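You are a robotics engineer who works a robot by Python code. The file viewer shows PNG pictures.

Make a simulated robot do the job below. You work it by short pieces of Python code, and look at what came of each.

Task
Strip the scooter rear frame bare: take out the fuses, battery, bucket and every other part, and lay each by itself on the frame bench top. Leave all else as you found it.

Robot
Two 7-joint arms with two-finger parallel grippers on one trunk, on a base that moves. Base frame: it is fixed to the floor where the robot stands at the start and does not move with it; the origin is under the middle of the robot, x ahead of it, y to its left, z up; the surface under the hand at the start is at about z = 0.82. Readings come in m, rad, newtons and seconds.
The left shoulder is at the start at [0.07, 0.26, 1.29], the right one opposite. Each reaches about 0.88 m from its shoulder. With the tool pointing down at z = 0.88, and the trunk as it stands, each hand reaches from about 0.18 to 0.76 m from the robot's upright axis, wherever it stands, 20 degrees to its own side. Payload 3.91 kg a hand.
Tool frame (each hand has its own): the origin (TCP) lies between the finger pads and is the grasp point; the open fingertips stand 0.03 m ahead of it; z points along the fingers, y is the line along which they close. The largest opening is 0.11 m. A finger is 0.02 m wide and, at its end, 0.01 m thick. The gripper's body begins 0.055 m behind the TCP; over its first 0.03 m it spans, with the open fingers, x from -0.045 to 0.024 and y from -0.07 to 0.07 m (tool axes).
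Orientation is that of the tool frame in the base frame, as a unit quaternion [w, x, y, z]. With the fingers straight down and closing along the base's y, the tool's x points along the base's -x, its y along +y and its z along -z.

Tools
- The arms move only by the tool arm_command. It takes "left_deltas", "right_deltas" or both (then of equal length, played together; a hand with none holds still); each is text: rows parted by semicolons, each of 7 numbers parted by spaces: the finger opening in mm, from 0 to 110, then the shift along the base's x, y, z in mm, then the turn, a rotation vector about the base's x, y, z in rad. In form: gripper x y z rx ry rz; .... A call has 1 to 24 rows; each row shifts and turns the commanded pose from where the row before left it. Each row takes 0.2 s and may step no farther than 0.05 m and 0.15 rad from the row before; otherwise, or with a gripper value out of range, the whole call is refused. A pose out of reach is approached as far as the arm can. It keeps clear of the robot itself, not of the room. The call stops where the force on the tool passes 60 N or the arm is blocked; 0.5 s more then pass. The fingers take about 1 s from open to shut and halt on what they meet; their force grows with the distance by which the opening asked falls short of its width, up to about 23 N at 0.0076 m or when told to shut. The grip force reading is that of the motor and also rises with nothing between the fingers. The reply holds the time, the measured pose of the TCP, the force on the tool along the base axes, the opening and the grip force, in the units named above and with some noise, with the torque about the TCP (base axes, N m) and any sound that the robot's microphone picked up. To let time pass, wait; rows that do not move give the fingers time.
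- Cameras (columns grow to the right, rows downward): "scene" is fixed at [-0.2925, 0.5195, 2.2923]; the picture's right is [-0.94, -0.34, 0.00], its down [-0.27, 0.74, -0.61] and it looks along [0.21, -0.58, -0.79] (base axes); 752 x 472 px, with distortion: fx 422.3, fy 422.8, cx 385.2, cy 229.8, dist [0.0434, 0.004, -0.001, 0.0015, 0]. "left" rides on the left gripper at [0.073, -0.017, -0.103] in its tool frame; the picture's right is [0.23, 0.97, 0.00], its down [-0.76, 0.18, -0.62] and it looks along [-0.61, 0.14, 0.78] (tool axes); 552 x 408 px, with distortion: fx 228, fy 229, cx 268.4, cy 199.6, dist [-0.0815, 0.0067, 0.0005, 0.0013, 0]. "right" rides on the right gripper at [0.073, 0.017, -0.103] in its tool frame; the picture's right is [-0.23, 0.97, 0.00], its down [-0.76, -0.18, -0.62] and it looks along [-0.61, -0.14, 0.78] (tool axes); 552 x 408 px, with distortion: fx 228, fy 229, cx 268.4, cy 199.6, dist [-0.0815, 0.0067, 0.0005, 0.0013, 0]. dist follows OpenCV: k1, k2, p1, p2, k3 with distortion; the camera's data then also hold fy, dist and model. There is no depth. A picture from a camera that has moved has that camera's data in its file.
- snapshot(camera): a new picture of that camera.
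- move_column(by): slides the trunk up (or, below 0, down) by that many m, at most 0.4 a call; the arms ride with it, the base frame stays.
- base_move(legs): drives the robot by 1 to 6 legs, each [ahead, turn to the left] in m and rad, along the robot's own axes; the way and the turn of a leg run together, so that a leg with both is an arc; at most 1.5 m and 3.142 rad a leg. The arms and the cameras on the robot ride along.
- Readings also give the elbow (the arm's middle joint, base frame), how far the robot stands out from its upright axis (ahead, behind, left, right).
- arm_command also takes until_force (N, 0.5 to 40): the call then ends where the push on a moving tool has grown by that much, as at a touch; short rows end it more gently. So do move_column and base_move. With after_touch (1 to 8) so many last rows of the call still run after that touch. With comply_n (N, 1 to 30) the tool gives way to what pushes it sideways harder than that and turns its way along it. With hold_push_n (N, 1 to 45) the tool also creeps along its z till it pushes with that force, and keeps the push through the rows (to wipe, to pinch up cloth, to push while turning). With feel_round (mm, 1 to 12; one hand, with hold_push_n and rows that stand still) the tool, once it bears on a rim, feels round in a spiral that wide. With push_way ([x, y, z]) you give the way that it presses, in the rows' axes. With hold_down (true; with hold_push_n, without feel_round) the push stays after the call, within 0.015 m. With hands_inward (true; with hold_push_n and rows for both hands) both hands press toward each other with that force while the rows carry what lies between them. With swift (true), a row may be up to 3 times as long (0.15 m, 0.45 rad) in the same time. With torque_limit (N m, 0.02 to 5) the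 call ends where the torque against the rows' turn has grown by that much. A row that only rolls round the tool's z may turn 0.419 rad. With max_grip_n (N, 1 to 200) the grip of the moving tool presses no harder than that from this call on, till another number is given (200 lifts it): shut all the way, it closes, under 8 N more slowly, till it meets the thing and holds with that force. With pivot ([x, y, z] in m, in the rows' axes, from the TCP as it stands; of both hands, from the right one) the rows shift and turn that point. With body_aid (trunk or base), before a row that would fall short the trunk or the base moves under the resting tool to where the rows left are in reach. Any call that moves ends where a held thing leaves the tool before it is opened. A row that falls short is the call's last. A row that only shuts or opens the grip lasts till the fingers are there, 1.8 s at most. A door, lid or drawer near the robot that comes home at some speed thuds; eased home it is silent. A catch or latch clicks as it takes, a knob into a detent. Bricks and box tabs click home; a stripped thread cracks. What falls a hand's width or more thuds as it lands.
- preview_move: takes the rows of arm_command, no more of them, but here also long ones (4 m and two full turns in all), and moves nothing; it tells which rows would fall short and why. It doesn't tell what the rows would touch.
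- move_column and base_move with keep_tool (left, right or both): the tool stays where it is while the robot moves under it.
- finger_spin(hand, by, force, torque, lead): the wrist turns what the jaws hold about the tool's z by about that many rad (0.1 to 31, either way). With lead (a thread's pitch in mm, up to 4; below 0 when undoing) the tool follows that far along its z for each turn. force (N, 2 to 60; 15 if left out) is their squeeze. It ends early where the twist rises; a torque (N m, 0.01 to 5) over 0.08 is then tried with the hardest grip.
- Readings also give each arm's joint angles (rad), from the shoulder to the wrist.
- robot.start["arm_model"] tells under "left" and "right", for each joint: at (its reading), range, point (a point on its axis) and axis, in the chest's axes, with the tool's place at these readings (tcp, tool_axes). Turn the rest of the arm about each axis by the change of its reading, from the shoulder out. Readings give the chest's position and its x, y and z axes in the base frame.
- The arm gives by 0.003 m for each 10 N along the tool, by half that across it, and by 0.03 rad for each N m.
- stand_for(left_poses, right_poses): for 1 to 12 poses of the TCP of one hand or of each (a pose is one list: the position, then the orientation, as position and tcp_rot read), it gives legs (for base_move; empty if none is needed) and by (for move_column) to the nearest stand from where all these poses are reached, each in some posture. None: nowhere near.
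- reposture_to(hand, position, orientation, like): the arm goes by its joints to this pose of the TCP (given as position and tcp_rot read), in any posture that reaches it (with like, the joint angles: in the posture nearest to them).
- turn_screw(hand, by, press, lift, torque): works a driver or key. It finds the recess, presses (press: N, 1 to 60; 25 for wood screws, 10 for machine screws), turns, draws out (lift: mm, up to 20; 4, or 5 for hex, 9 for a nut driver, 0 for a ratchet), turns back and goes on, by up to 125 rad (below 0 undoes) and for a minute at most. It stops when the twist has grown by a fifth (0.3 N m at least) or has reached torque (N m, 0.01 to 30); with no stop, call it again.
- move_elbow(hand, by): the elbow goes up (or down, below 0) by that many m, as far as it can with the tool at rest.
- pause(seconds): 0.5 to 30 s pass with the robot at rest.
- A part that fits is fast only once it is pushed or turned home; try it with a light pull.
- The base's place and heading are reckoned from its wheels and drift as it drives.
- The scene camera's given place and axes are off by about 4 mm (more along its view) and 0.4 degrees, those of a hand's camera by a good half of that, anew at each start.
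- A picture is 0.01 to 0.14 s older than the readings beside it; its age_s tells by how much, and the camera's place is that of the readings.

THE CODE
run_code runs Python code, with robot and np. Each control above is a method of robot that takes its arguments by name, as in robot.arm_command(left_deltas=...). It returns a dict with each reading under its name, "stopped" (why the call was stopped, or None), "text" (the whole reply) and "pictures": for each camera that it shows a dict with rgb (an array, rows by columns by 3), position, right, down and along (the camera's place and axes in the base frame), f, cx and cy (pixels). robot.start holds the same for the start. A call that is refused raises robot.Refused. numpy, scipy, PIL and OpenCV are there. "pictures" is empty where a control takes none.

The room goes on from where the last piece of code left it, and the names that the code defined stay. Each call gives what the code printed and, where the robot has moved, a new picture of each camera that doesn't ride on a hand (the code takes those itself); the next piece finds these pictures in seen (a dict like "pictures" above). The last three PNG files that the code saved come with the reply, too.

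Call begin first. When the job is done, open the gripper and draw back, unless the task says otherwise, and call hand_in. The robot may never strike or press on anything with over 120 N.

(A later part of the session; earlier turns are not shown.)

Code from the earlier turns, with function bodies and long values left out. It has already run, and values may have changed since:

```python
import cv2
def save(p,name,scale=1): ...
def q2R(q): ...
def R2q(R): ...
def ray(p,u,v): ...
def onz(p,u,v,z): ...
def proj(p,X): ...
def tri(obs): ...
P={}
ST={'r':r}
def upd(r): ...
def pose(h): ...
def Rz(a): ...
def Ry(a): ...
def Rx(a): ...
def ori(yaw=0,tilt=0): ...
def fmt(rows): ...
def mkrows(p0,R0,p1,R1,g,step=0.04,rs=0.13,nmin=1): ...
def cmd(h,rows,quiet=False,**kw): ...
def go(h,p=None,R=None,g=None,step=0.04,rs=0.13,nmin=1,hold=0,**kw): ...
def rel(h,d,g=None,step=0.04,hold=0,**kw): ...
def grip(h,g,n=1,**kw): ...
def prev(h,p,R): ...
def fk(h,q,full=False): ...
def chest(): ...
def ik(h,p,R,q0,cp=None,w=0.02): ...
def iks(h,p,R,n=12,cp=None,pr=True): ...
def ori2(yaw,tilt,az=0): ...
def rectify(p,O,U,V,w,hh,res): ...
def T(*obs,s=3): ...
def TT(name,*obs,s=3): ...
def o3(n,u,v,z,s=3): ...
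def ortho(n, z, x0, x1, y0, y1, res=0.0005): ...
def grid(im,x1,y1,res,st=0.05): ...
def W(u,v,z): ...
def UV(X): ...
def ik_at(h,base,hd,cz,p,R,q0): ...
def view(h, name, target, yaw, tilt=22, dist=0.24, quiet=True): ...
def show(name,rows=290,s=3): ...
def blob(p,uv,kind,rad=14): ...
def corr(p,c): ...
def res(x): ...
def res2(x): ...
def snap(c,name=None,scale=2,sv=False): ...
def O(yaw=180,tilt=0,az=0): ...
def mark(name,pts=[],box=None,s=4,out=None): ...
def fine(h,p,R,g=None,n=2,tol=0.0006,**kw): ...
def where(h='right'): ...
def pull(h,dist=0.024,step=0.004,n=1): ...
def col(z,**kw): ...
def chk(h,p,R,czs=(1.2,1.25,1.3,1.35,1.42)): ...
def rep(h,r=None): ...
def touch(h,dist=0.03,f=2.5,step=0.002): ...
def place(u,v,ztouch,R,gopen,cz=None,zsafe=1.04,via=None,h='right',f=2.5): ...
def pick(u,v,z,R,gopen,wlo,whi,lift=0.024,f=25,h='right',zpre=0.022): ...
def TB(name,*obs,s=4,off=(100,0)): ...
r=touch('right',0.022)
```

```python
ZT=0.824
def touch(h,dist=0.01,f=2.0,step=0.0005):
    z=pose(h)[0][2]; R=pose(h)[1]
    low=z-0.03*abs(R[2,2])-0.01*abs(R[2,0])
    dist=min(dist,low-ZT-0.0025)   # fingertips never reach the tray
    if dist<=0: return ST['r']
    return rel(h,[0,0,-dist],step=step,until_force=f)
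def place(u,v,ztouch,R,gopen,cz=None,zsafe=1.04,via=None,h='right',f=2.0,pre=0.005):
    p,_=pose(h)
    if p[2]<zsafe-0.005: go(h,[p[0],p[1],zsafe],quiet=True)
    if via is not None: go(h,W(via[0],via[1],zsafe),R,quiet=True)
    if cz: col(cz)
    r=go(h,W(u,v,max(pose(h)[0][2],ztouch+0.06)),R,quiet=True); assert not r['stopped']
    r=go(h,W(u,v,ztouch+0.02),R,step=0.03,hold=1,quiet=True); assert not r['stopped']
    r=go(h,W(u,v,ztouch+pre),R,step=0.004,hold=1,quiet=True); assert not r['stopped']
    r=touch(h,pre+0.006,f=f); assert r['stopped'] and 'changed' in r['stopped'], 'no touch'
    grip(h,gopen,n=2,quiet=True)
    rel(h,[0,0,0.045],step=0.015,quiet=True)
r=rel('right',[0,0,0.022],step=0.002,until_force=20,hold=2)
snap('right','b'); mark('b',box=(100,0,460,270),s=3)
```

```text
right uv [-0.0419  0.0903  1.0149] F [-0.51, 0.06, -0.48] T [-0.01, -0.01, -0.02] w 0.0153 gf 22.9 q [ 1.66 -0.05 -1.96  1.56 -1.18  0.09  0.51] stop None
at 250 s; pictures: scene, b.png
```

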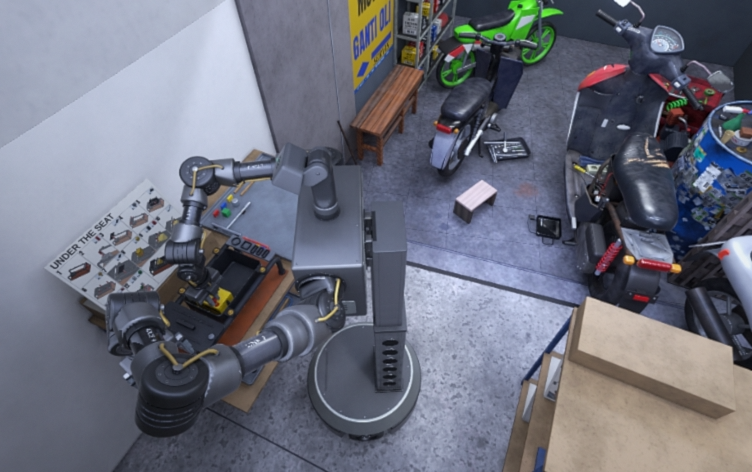

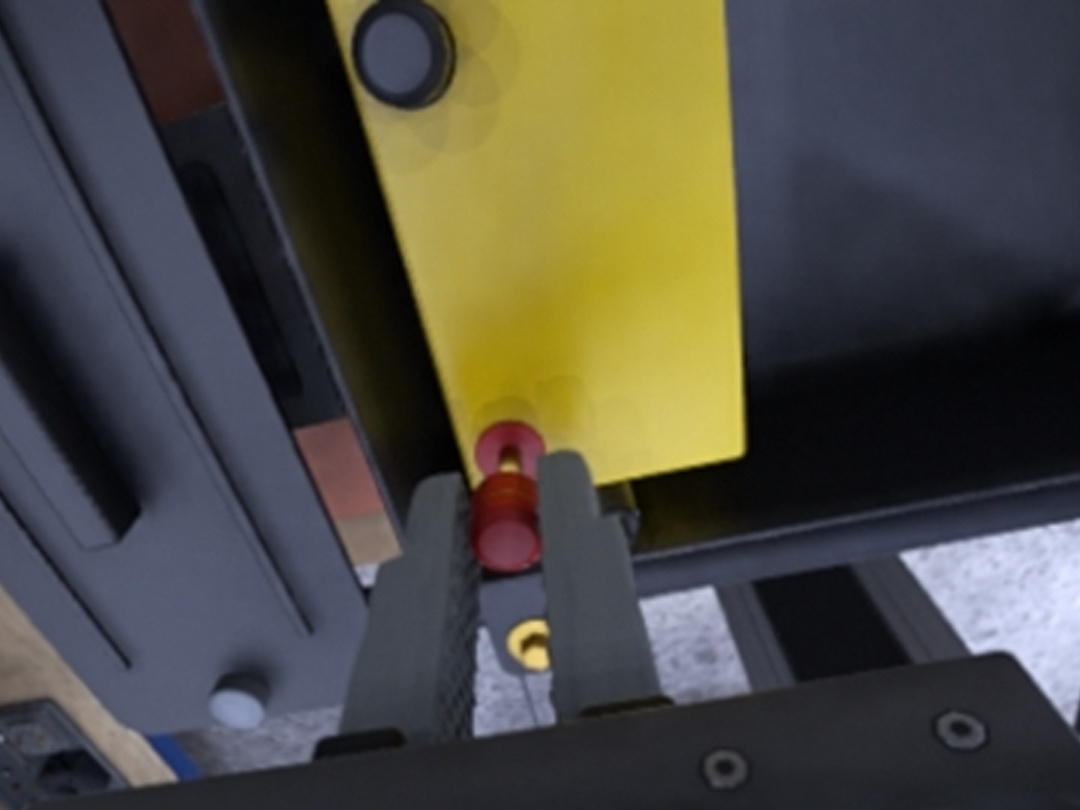

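```python
place(0.17,-0.315,0.859,O(180),30,cz=1.33,zsafe=1.05,via=(0.1,-0.3))
snap('right','a'); mark('a',box=(60,0,500,290),s=2)
go('right',W(0.15,-0.33,1.05),O(180),quiet=True)
go('right',W(0.0412,0.0894,1.04),O(180),quiet=True)
pick(0.0415,0.0894,0.995,O(180),32,0.013,0.018,lift=0.022,f=20)
place(0.17,-0.365,0.860,O(180),30,zsafe=1.05,via=(0.1,-0.3))
snap('right','a'); mark('a',box=(60,0,500,290),s=2)
```

```text
right uv [ 0.1704 -0.3139  0.8571] F [-0.3, -0.3, -0.4] T [-0.01, 0.03, 0.01] w 0.0153 gf 22.5 q [ 1.4   0.88 -2.12  1.45 -0.88 -0.04 -0.5 ] stop None
Traceback (most recent call last):
  File "code33", line 2, in <module>
    place(0.17,-0.315,0.859,O(180),30,cz=1.33,zsafe=1.05,via=(0.1,-0.3))
    ~~~~~^^^^^^^^^^^^^^^^^^^^^^^^^^^^^^^^^^^^^^^^^^^^^^^^^^^^^^^^^^^^^^^
  File "code32", line 17, in place
    r=touch(h,pre+0.006,f=f); assert r['stopped'] and 'changed' in r['stopped'], 'no touch'
                                     ^^^^^^^^^^^^^^^^^^^^^^^^^^^^^^^^^^^^^^^^^^
AssertionError: no touch
at 263 s; pictures: scene
```

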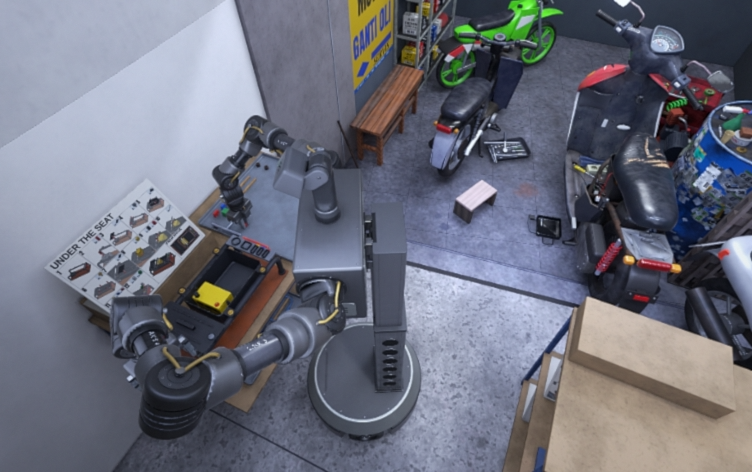

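```python
rel('right',[0,0,-0.001],step=0.00025,until_force=2)
grip('right',30,n=2,quiet=True)
rel('right',[0,0,0.045],step=0.015,quiet=True)
snap('right','a'); mark('a',box=(60,0,500,290),s=2)
go('right',W(0.15,-0.33,1.05),O(180),quiet=True)
go('right',W(0.0412,0.0894,1.04),O(180),quiet=True)
pick(0.0415,0.0894,0.997,O(180),32,0.013,0.018,lift=0.022,f=20)
```

```text
right uv [ 0.1714 -0.3137  0.8538] F [0.2, -0.2, -0.2] T [0.0, 0.03, 0.02] w 0.0153 gf 23.2 q [ 1.4   0.88 -2.12  1.45 -0.87 -0.03 -0.5 ] stop None
right uv [0.0422 0.0892 0.9965] F [0.38, 0.24, -0.29] T [-0.05, 0.02, 0.0] w 0.0154 gf 22.8 q [ 1.64 -0.   -1.99  1.3  -1.18  0.17  0.23] stop None
right uv [0.042  0.09   1.0199] F [-0.1, 0.02, 0.17] T [-0.02, 0.0, 0.01] w 0.0154 gf 22.8 q [ 1.68  0.   -1.98  1.33 -1.2   0.2   0.25] stop None
at 279 s; pictures: scene, a.png
```

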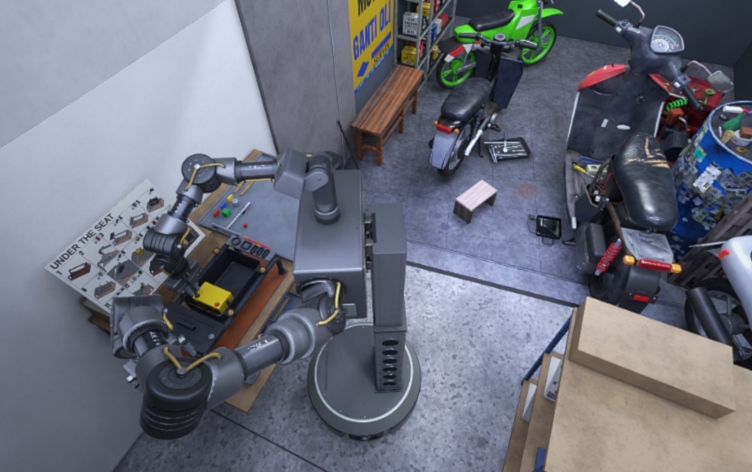

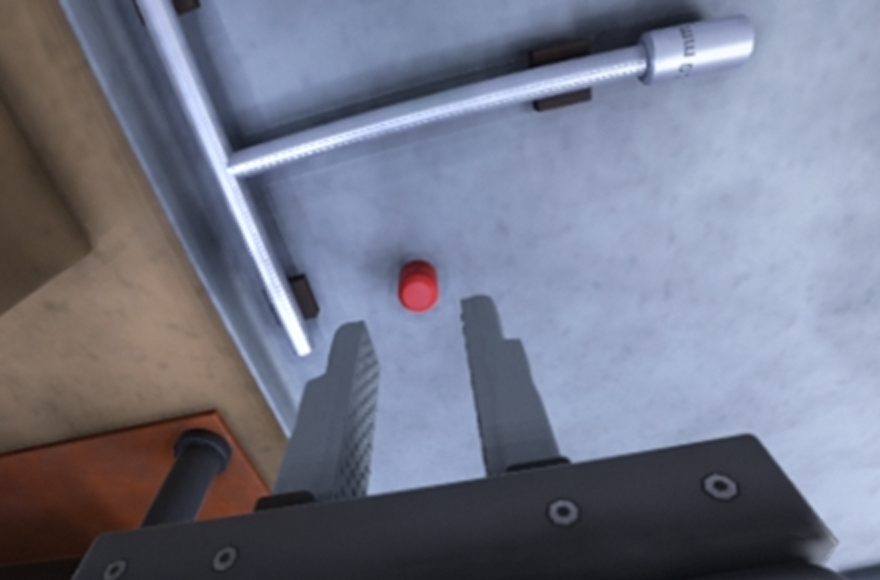

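```python
def place(u,v,ztouch,R,gopen,cz=None,zsafe=1.04,via=None,h='right',f=2.0,pre=0.005,need=False,extra=0.006):
    p,_=pose(h)
    if p[2]<zsafe-0.005: go(h,[p[0],p[1],zsafe],quiet=True)
    if via is not None: go(h,W(via[0],via[1],zsafe),R,quiet=True)
    if cz: col(cz)
    r=go(h,W(u,v,max(pose(h)[0][2],ztouch+0.06)),R,quiet=True); assert not r['stopped']
    r=go(h,W(u,v,ztouch+0.02),R,step=0.03,hold=1,quiet=True); assert not r['stopped']
    r=go(h,W(u,v,ztouch+pre),R,step=0.004,hold=1,quiet=True); assert not r['stopped']
    r=touch(h,pre+extra,f=f)
    if need: assert r['stopped'] and 'changed' in r['stopped'], 'no touch'
    grip(h,gopen,n=2,quiet=True)
    rel(h,[0,0,0.045],step=0.015,quiet=True)
place(0.17,-0.36,0.858,O(180),30,zsafe=1.05,via=(0.1,-0.3))
snap('right','a'); mark('a',box=(60,0,500,290),s=2)
go('right',W(0.15,-0.33,1.05),O(180),quiet=True)
go('right',W(0.0,0.066,1.05),O(180),g=92,quiet=True)
fine('right',W(-0.001,0.066,1.01),O(180))
snap('right','b'); mark('b',[W(u,v,0.957) for u in(-0.058,0.056) for v in (0.031,0.101)],box=(40,0,520,290),s=3)
```

```text
right uv [ 0.1693 -0.3601  0.8594] F [-0.7, -0.2, 1.7] T [0.0, 0.02, 0.0] w 0.0154 gf 23.3 q [ 1.43  0.97 -2.17  1.48 -0.86 -0.01 -0.57] stop stopped in row 10 (right hand): the force on the tool changed by as much as was asked; the commanded pose now lies on the row's line, as far along as the tool got
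at 298 s; pictures: scene, a.png, b.png
```

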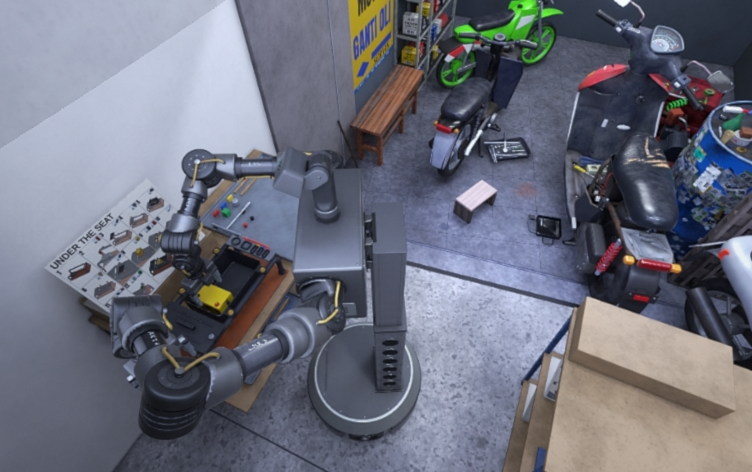

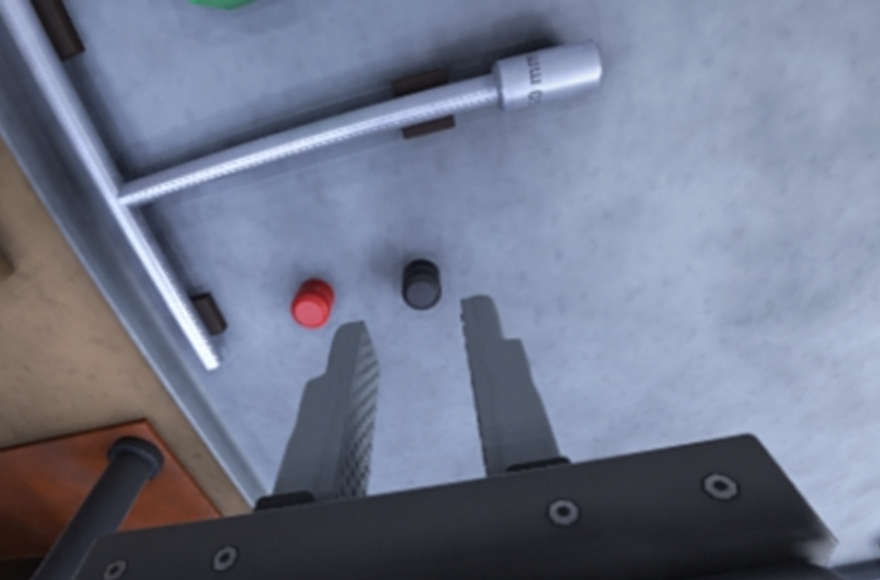

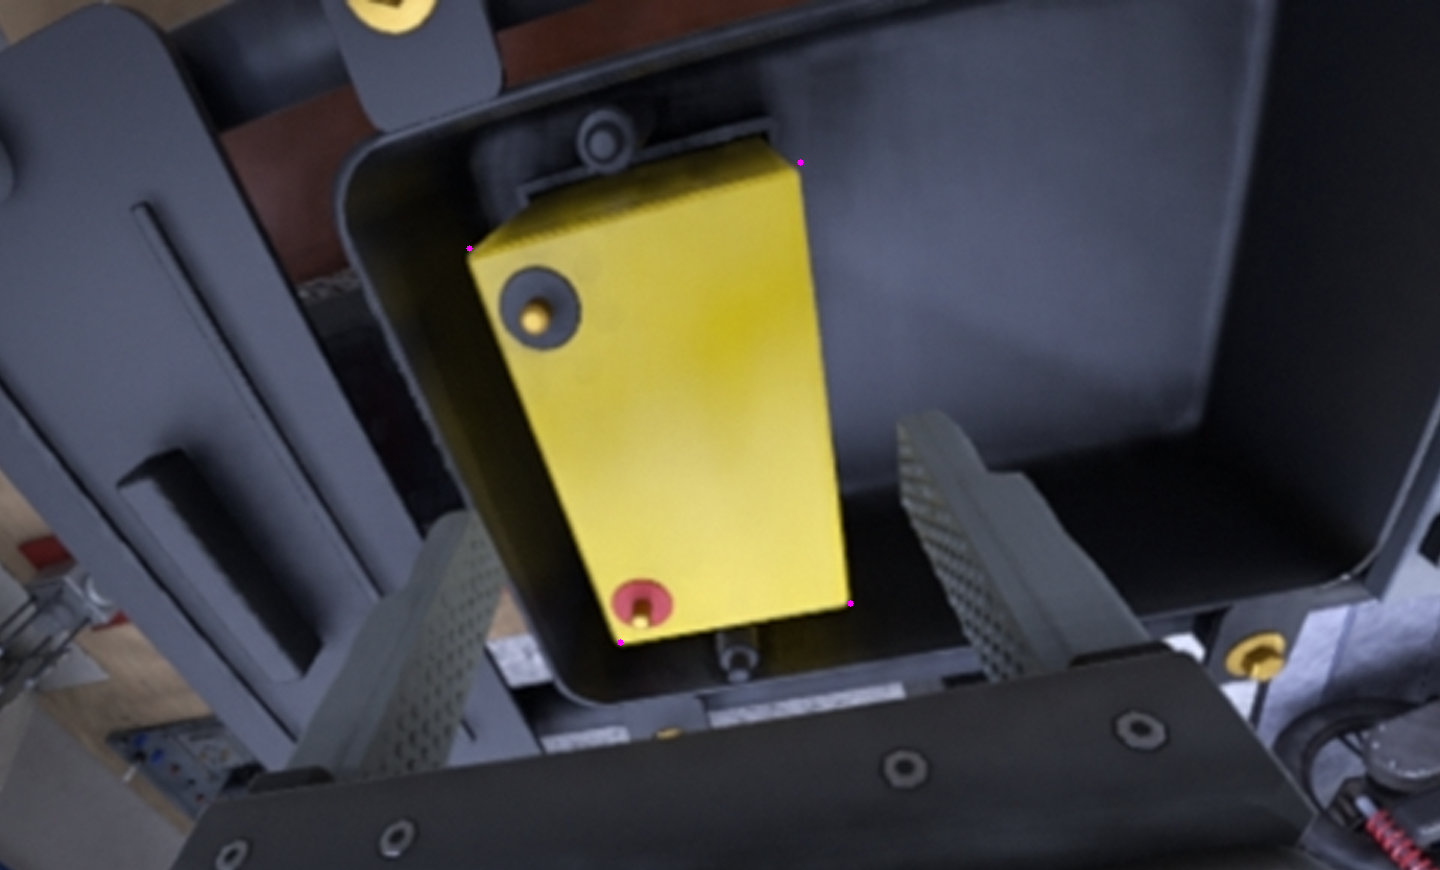

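```python
p=P['b']; t,R=p['tcp']; print(ST['r']['right_width'])
def px(U,V,s=3,off=(40,0)): return (U+.5)/s-.5+off[0],(V+.5)/s-.5+off[1]
for U,V in [(900,422),(942,412),(990,470),(1025,473),(1065,535),(1150,640),(1075,660)]:
    o,d=ray(p,*px(U,V)); o=R.T@(o-t); d=R.T@d
    print((U,V),o+d*(0.01-o[0])/d[0])
for U,V in [(350,260),(420,410),(465,505),(530,640),(600,62),(800,697),(1420,460)]:
    print((U,V),UV(onz(p,*px(U,V),0.96)))
for U,V in [(520,192),(770,120)]:
    print((U,V),UV(onz(p,*px(U,V),0.878)))
```

```text
0.0922
(900, 422) [0.01   0.0465 0.0272]
(942, 412) [0.01   0.0552 0.028 ]
(990, 470) [0.01   0.0562 0.003 ]
(1025, 473) [0.01   0.0611 0.0001]
(1065, 535) [ 0.01    0.06   -0.0185]
(1150, 640) [ 0.01    0.0607 -0.0418]
(1075, 660) [ 0.01   0.051 -0.043]
(350, 260) [0.0609 0.1257 0.96  ]
(420, 410) [0.0261 0.1258 0.96  ]
(465, 505) [-0.0006  0.1259  0.96  ]
(530, 640) [-0.0485  0.1262  0.96  ]
(600, 62) [0.0808 0.0644 0.96  ]
(800, 697) [-0.0906  0.0502  0.96  ]
(1420, 460) [-0.04   -0.1238  0.96  ]
(520, 192) [0.058  0.1062 0.878 ]
(770, 120) [0.0593 0.0291 0.878 ]
at 298 s; pictures: none, as the robot has not moved
```

```python
fine('right',W(-0.002,0.0655,0.998),O(180),g=82); where()
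r=go('right',W(-0.002,0.0655,0.984),O(180),step=0.001,until_force=4); assert not r['stopped']
r=go('right',W(-0.002,0.0655,0.965),O(180),step=0.002,until_force=4); assert not r['stopped']
r=grip('right',0); assert 0.066<r['right_width']<0.073
r=rel('right',[0,0,0.02],step=0.002,until_force=35,hold=2)
snap('right','b'); mark('b',box=(40,0,520,290),s=2)
```

```text
right uv [-0.0011  0.0641  0.9986] F [0.9, -0.2, -0.7] T [-0.02, -0.03, 0.0] w 0.0823 gf 0.1 q [ 1.66  0.04 -1.99  1.55 -1.16  0.1   0.42] stop None
right uv [-0.0013  0.067   0.9841] F [-0.7, -0.7, 0.0] T [0.0, 0.0, 0.01] w 0.0823 gf 0.1 q [ 1.63  0.03 -2.01  1.52 -1.14  0.09  0.4 ] stop None
right uv [-0.0048  0.0652  0.9648] F [0.0, -0.7, 0.4] T [0.0, -0.05, 0.0] w 0.0823 gf 0.1 q [ 1.6   0.03 -2.02  1.52 -1.12  0.05  0.39] stop None
right uv [-0.0043  0.0661  0.9653] F [0.35, 1.47, 0.57] T [-0.01, -0.02, 0.0] w 0.0701 gf 23.3 q [ 1.6   0.03 -2.02  1.52 -1.12  0.05  0.39] stop None
right uv [-0.0033  0.066   0.9846] F [0.01, 0.42, -13.56] T [0.0, 0.05, -0.02] w 0.0701 gf 23.2 q [ 1.63  0.04 -2.    1.55 -1.14  0.06  0.41] stop None
at 310 s; pictures: scene, b.png
```

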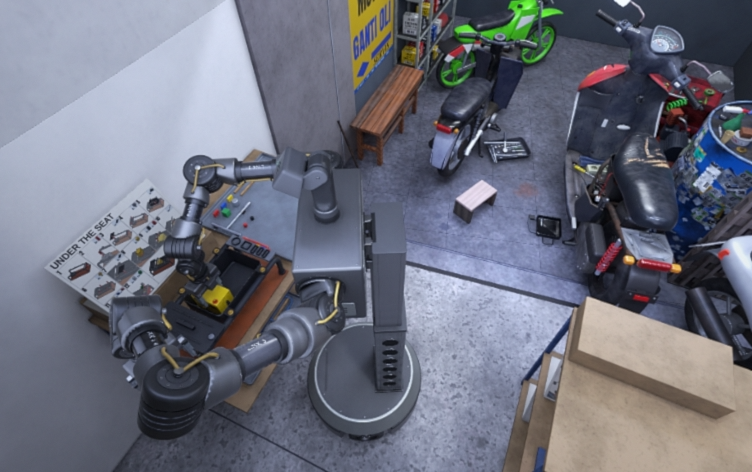

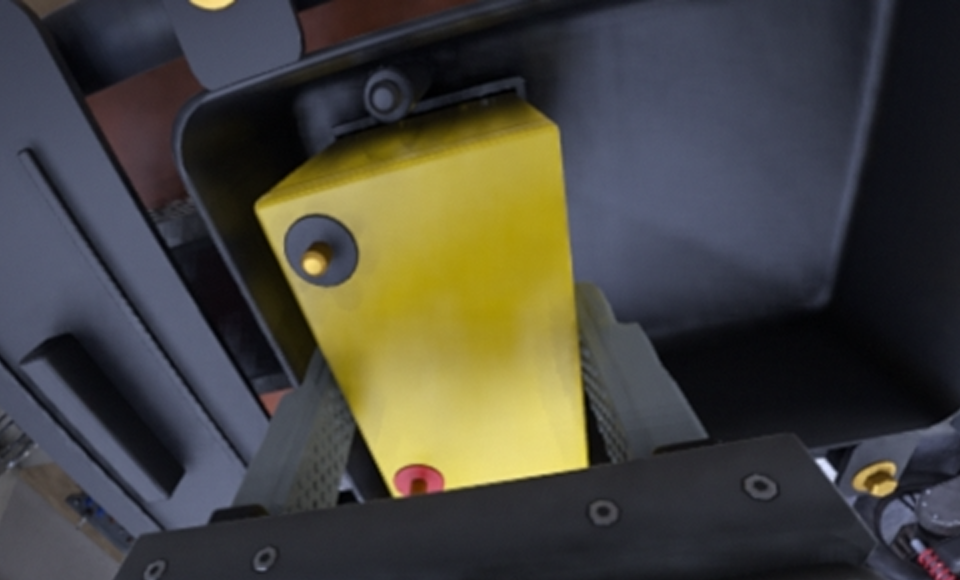

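```python
r=go('right',W(-0.002,0.066,1.03),O(180),step=0.004,until_force=8); assert not r['stopped']
r=go('right',W(-0.002,0.066,1.10),O(180),step=0.008,hold=2); assert not r['stopped']
r=go('right',W(0.05,-0.33,1.10),O(180),step=0.02,quiet=True); assert not r['stopped']
r=go('right',W(0.17,-0.62,1.05),O(180),step=0.02,quiet=True); assert not r['stopped']
col(1.28)
r=go('right',W(0.19,-0.677,0.95),O(180),step=0.015,hold=2)
snap('right','b'); mark('b',[W(0.19+du,-0.677+dv,0.823) for du in(-0.057,0.057) for dv in (-0.035,0.035)],box=(40,0,520,290),s=2)
```

```text
right uv [-0.0019  0.0645  1.0301] F [-0.8, -0.3, -13.3] T [0.02, 0.06, 0.0] w 0.0701 gf 23.5 q [ 1.72  0.06 -1.95  1.6  -1.2   0.14  0.44] stop None
right uv [-0.0035  0.0665  1.0993] F [-0.05, -0.04, -13.73] T [0.0, 0.04, 0.01] w 0.0701 gf 23.4 q [ 1.88  0.05 -1.94  1.64 -1.2   0.29  0.48] stop None
right uv [ 0.1904 -0.678   0.9493] F [0.16, -0.57, -14.06] T [-0.02, 0.07, 0.04] w 0.0701 gf 23.2 q [ 1.85  1.38 -2.3   0.95 -1.21  0.3  -1.49] stop None
at 328 s; pictures: scene, b.png
```

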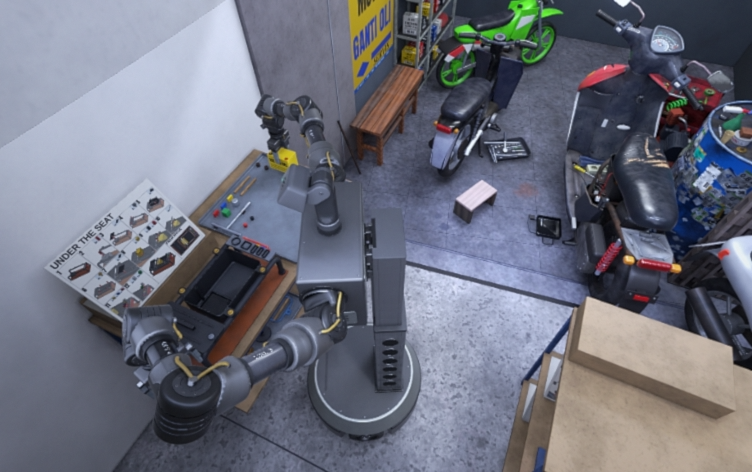

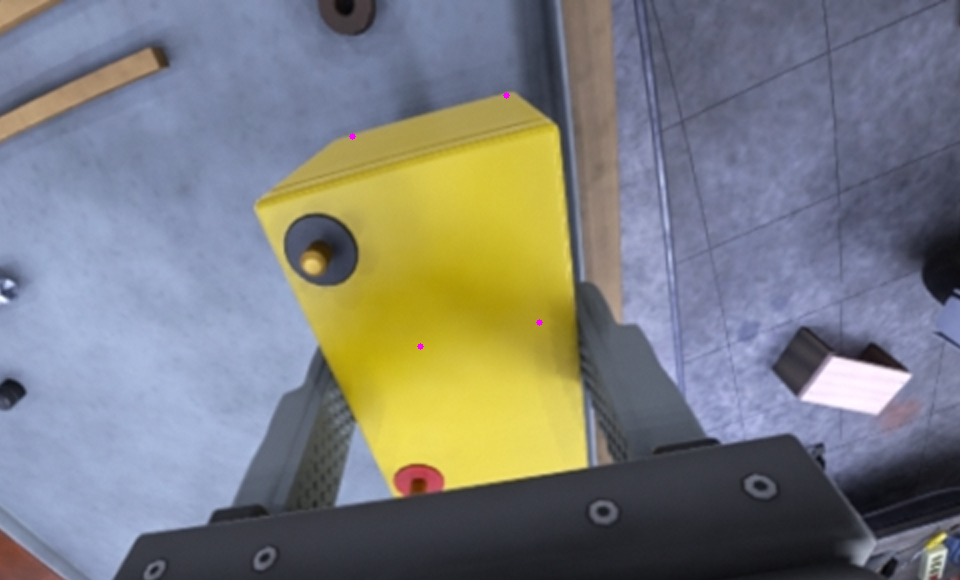

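```python
r=go('right',W(0.19,-0.677,0.926),O(180),step=0.003,until_force=6,hold=1)
if not r['stopped']: r=rel('right',[0,0,-0.02],step=0.0005,until_force=8)
assert r['stopped']
r=upd(robot.pause(seconds=0.5)); where()
grip('right',86,n=3)
rel('right',[0,0,0.07],step=0.01,quiet=True)
snap('right','a'); mark('a',box=(40,0,520,290),s=2)
go('right',W(0.15,-0.5,1.05),O(180),quiet=True)
col(1.33)
go('right',W(0.1,-0.3,1.06),O(180),quiet=True)
go('right',W(-0.03,0.05,1.03),O(180),hold=2,quiet=True)
snap('right','s1'); mark('s1',box=(100,0,460,270),s=4)
go('right',W(0.0,0.0,1.03),O(270),hold=2,quiet=True)
snap('right','s2'); mark('s2',box=(100,0,460,270),s=4)
```

```text
right uv [ 0.1908 -0.6766  0.9271] F [0.7, 0.0, -13.6] T [0.04, 0.02, -0.02] w 0.0701 gf 23.8 q [ 1.51  1.38 -1.93  0.89 -1.22  0.25 -1.54] stop None
right uv [ 0.1901 -0.6755  0.9123] F [0.6, -0.2, -12.1] T [0.12, 0.09, -0.06] w 0.0701 gf 22.9 q [ 1.45  1.36 -1.93  0.88 -1.17  0.28 -1.52] stop stopped in row 13 (right hand): the force on the tool changed by as much as was asked; the commanded pose now lies on the row's line, as far along as the tool got
right uv [ 0.1897 -0.676   0.9122] F [0.34, 0.36, -11.01] T [0.03, 0.01, 0.02] w 0.0701 gf 23.0 q [ 1.45  1.36 -1.93  0.88 -1.17  0.28 -1.52] stop None
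right uv [ 0.1898 -0.6753  0.9121] F [-0.09, -0.32, -1.01] T [-0.01, -0.02, -0.03] w 0.0861 gf 0.1 q [ 1.44  1.35 -1.94  0.85 -1.17  0.3  -1.53] stop None
at 356 s; pictures: scene, a.png, s1.png, s2.png
```

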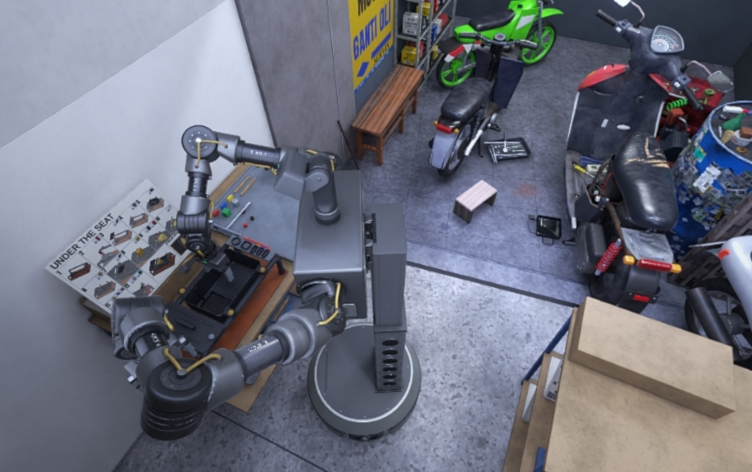

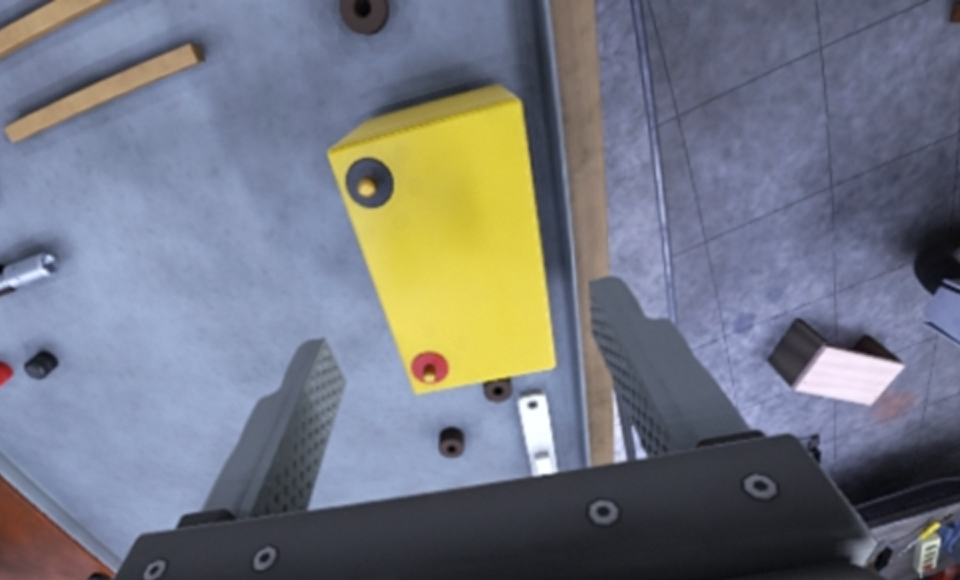

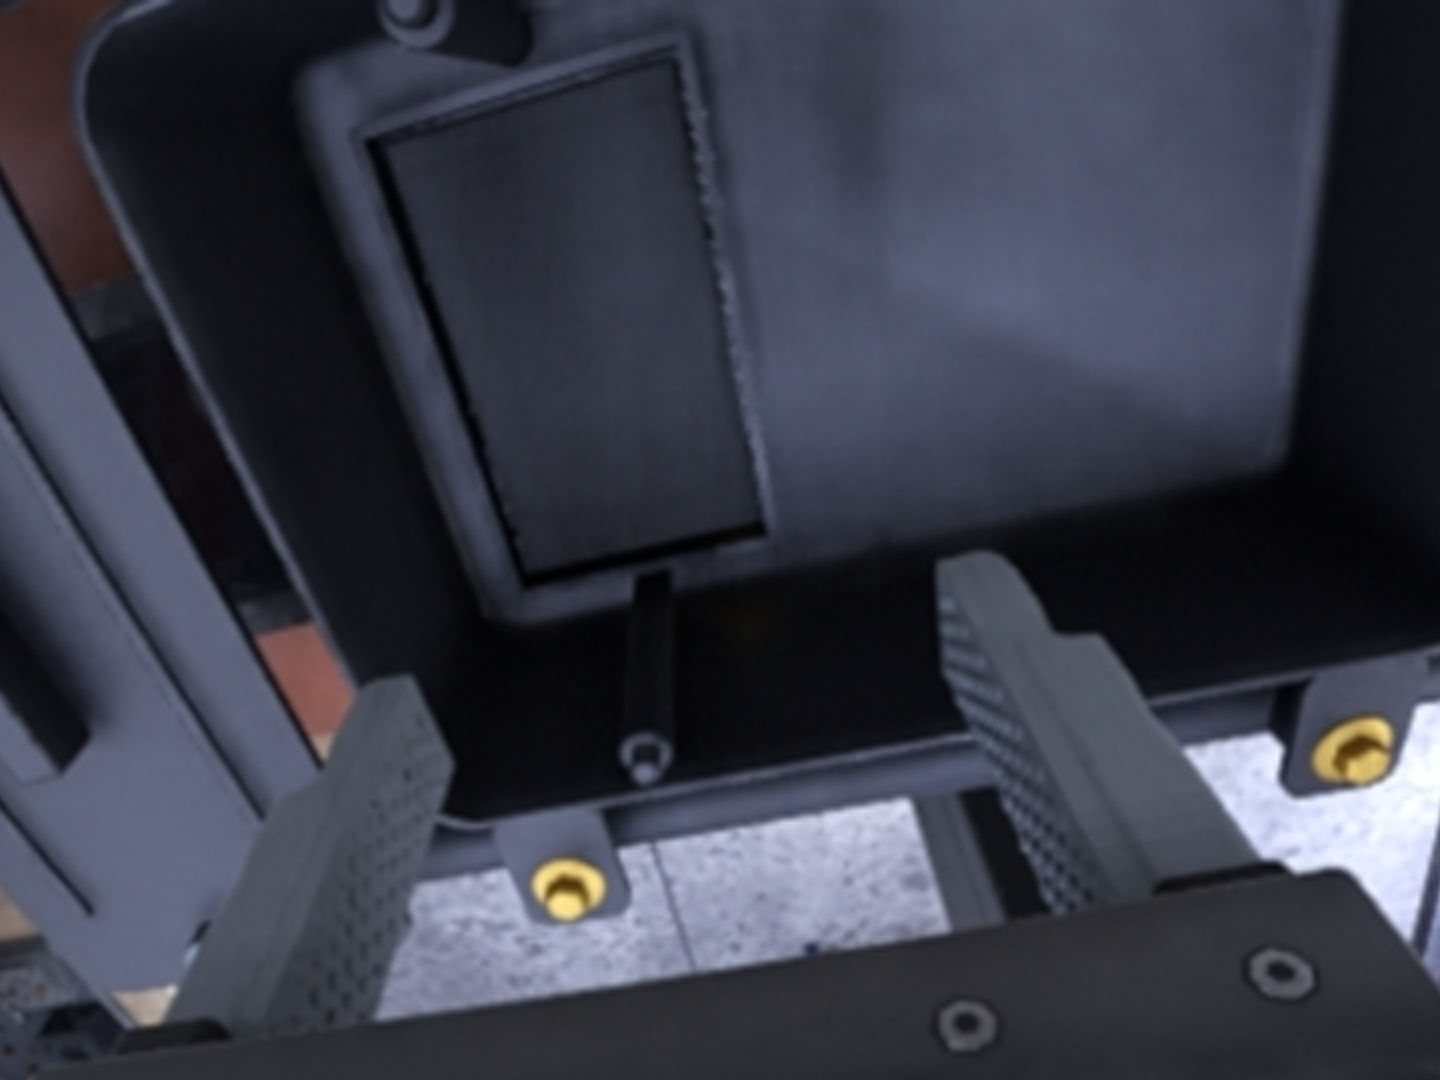

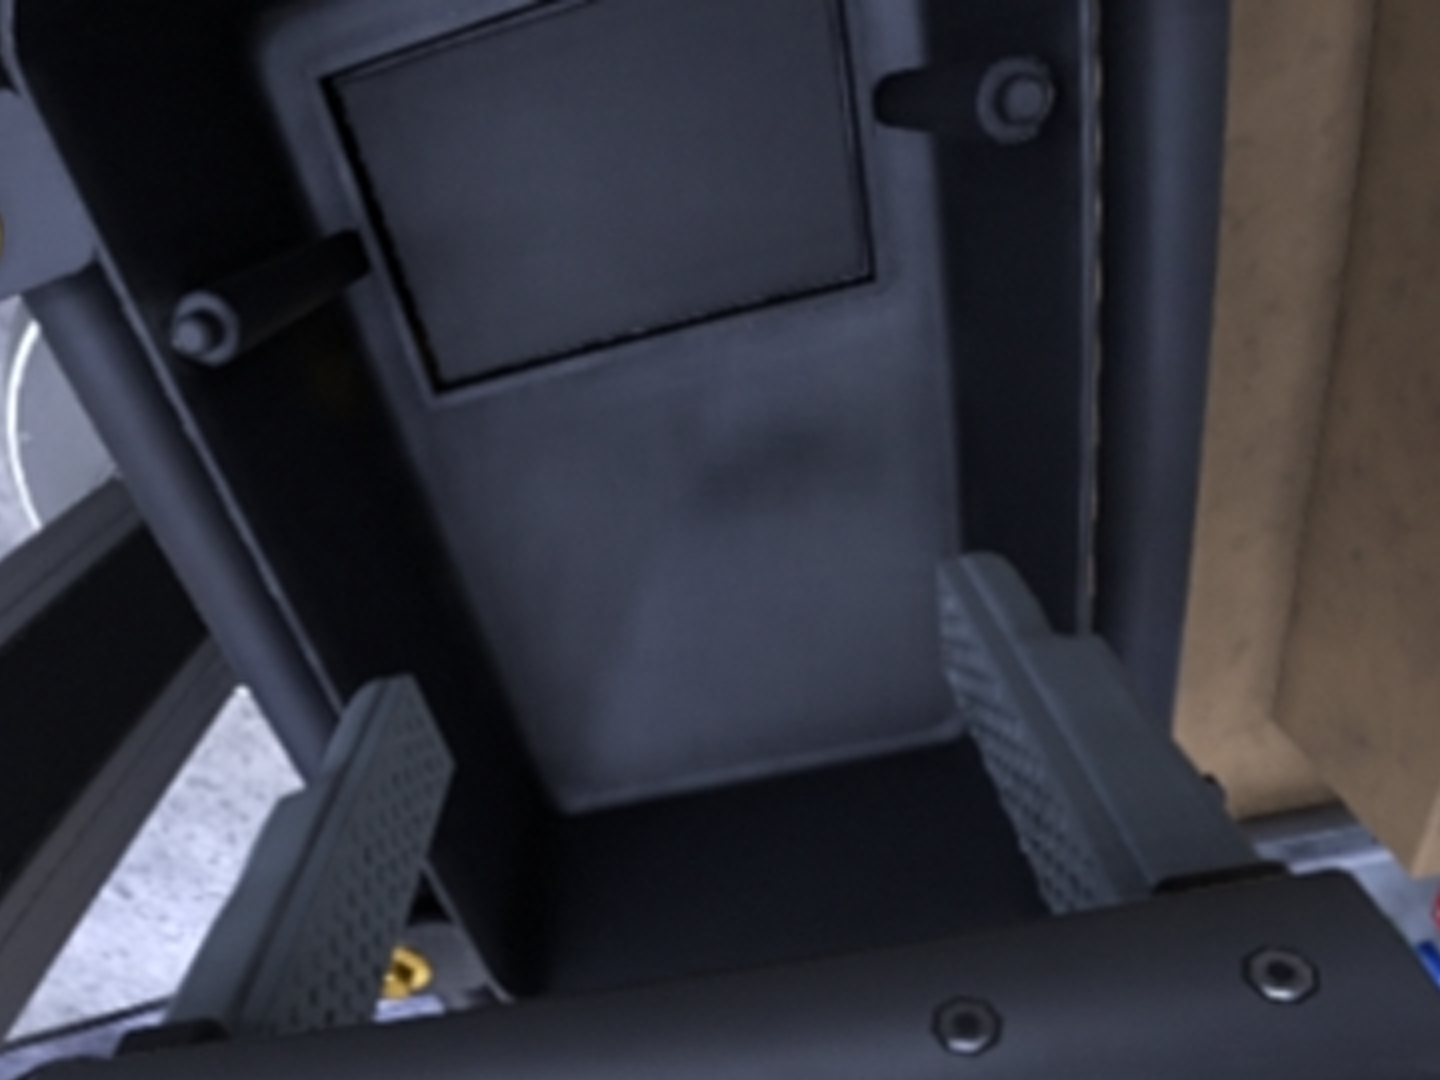

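```python
TB('fence in NL',('s1',524,591),('s2',320,78))
TB('fence in NR',('s1',768,534),('s2',437,394))
TB('fence in FR',('s1',680,52),('s2',876,282))
TB('pad NL',('s1',527,577),('s2',343,90))
TB('pad NR',('s1',757,520),('s2',445,383))
TB('pad FR',('s1',672,64),('s2',864,272))
TB('floor NR',('s1',1283,465),('s2',565,812))
TB('pinF',('s1',403,8),('s2',1024,98))
TB('pinN',('s1',644,770),('s2',187,337))
def enh(name,box,s=5,g=0.55,out=None):
    p=P[name]; im=p['rgb'][box[1]:box[3],box[0]:box[2]].astype(float)/255
    im=np.clip((im/0.55)**g,0,1)*255
    save(cv2.resize(im.astype(np.uint8),None,fx=s,fy=s,interpolation=cv2.INTER_CUBIC),(out or name)+'.png')
go('right',W(0.0,-0.02,1.0),O(270),g=40,quiet=True)
r=go('right',W(0.0,-0.01,0.94),O(270),step=0.01,hold=2)
snap('right','s3'); enh('s3',(60,0,500,260),s=3)
```

```text
fence in NL [-0.0564  0.1016  0.8877] [[-0.3, -0.3], [-0.3, 0.5]]
fence in NR [-0.0572  0.0301  0.8835] [[-0.2, -0.2], [-0.1, 0.2]]
fence in FR [0.0563 0.0301 0.8872] [[-0.5, -0.6], [-0.5, 0.5]]
pad NL [-0.0507  0.0978  0.8927] [[-0.1, -0.1], [-0.1, 0.1]]
pad NR [-0.0545  0.0321  0.8804] [[0.3, 0.3], [0.3, -0.4]]
pad FR [0.0546 0.0322 0.8823] [[-0.4, -0.4], [-0.4, 0.4]]
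floor NR [-0.069  -0.116   0.8783] [[-0.2, -0.3], [-0.1, 0.2]]
pinF [0.0671 0.0665 0.9714] [[-0.4, -0.4], [-0.4, 0.4]]
pinN [-0.0696  0.0663  0.9677] [[0.2, 0.2], [0.2, -0.4]]
right uv [-0.0022 -0.0091  0.9423] F [-0.13, 0.43, -0.05] T [0.0, 0.0, 0.04] w 0.0403 gf 0.1 q [ 1.68  0.16 -2.2   1.77 -0.95 -0.   -1.09] stop None
at 359 s; pictures: scene, s3.png
```

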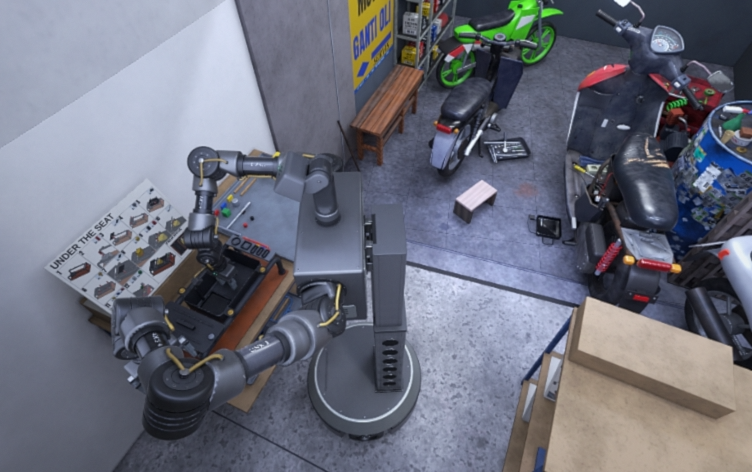

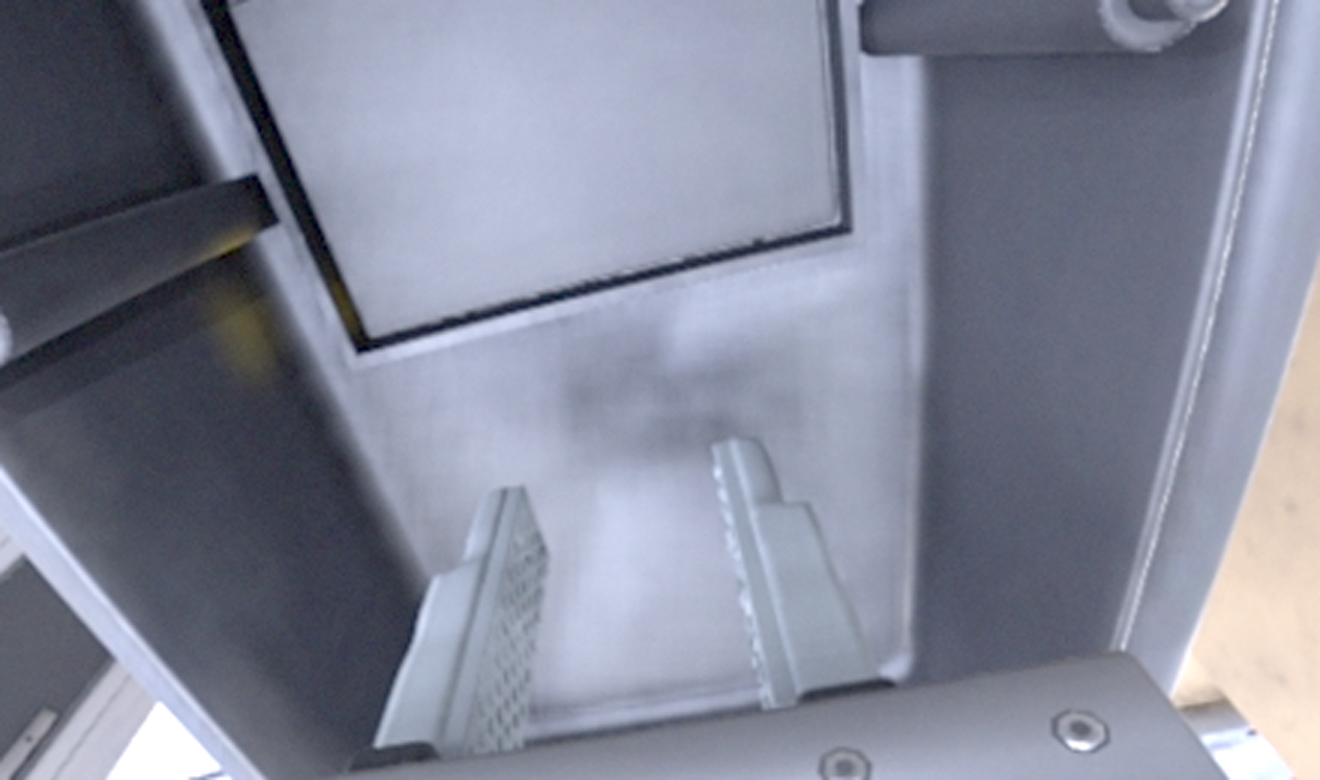

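```python
go('right',W(0.0,-0.01,1.03),O(270),step=0.015,quiet=True)
go('right',W(0.08,-0.096,1.03),O(200),g=24,quiet=True)
fine('right',W(0.08,-0.096,1.012),O(180)); snap('right','s1'); mark('s1',box=(190,40,370,200),s=7)
fine('right',W(0.105,-0.121,1.012),O(270)); snap('right','s2'); mark('s2',box=(190,40,370,200),s=7)
go('right',W(0.105,-0.09,1.02),O(180),quiet=True)
fine('right',W(0.105,-0.071,1.012),O(90)); snap('right','s3'); mark('s3',box=(190,40,370,200),s=7)
```

```text
at 376 s; pictures: scene, s1.png, s2.png, s3.png
```

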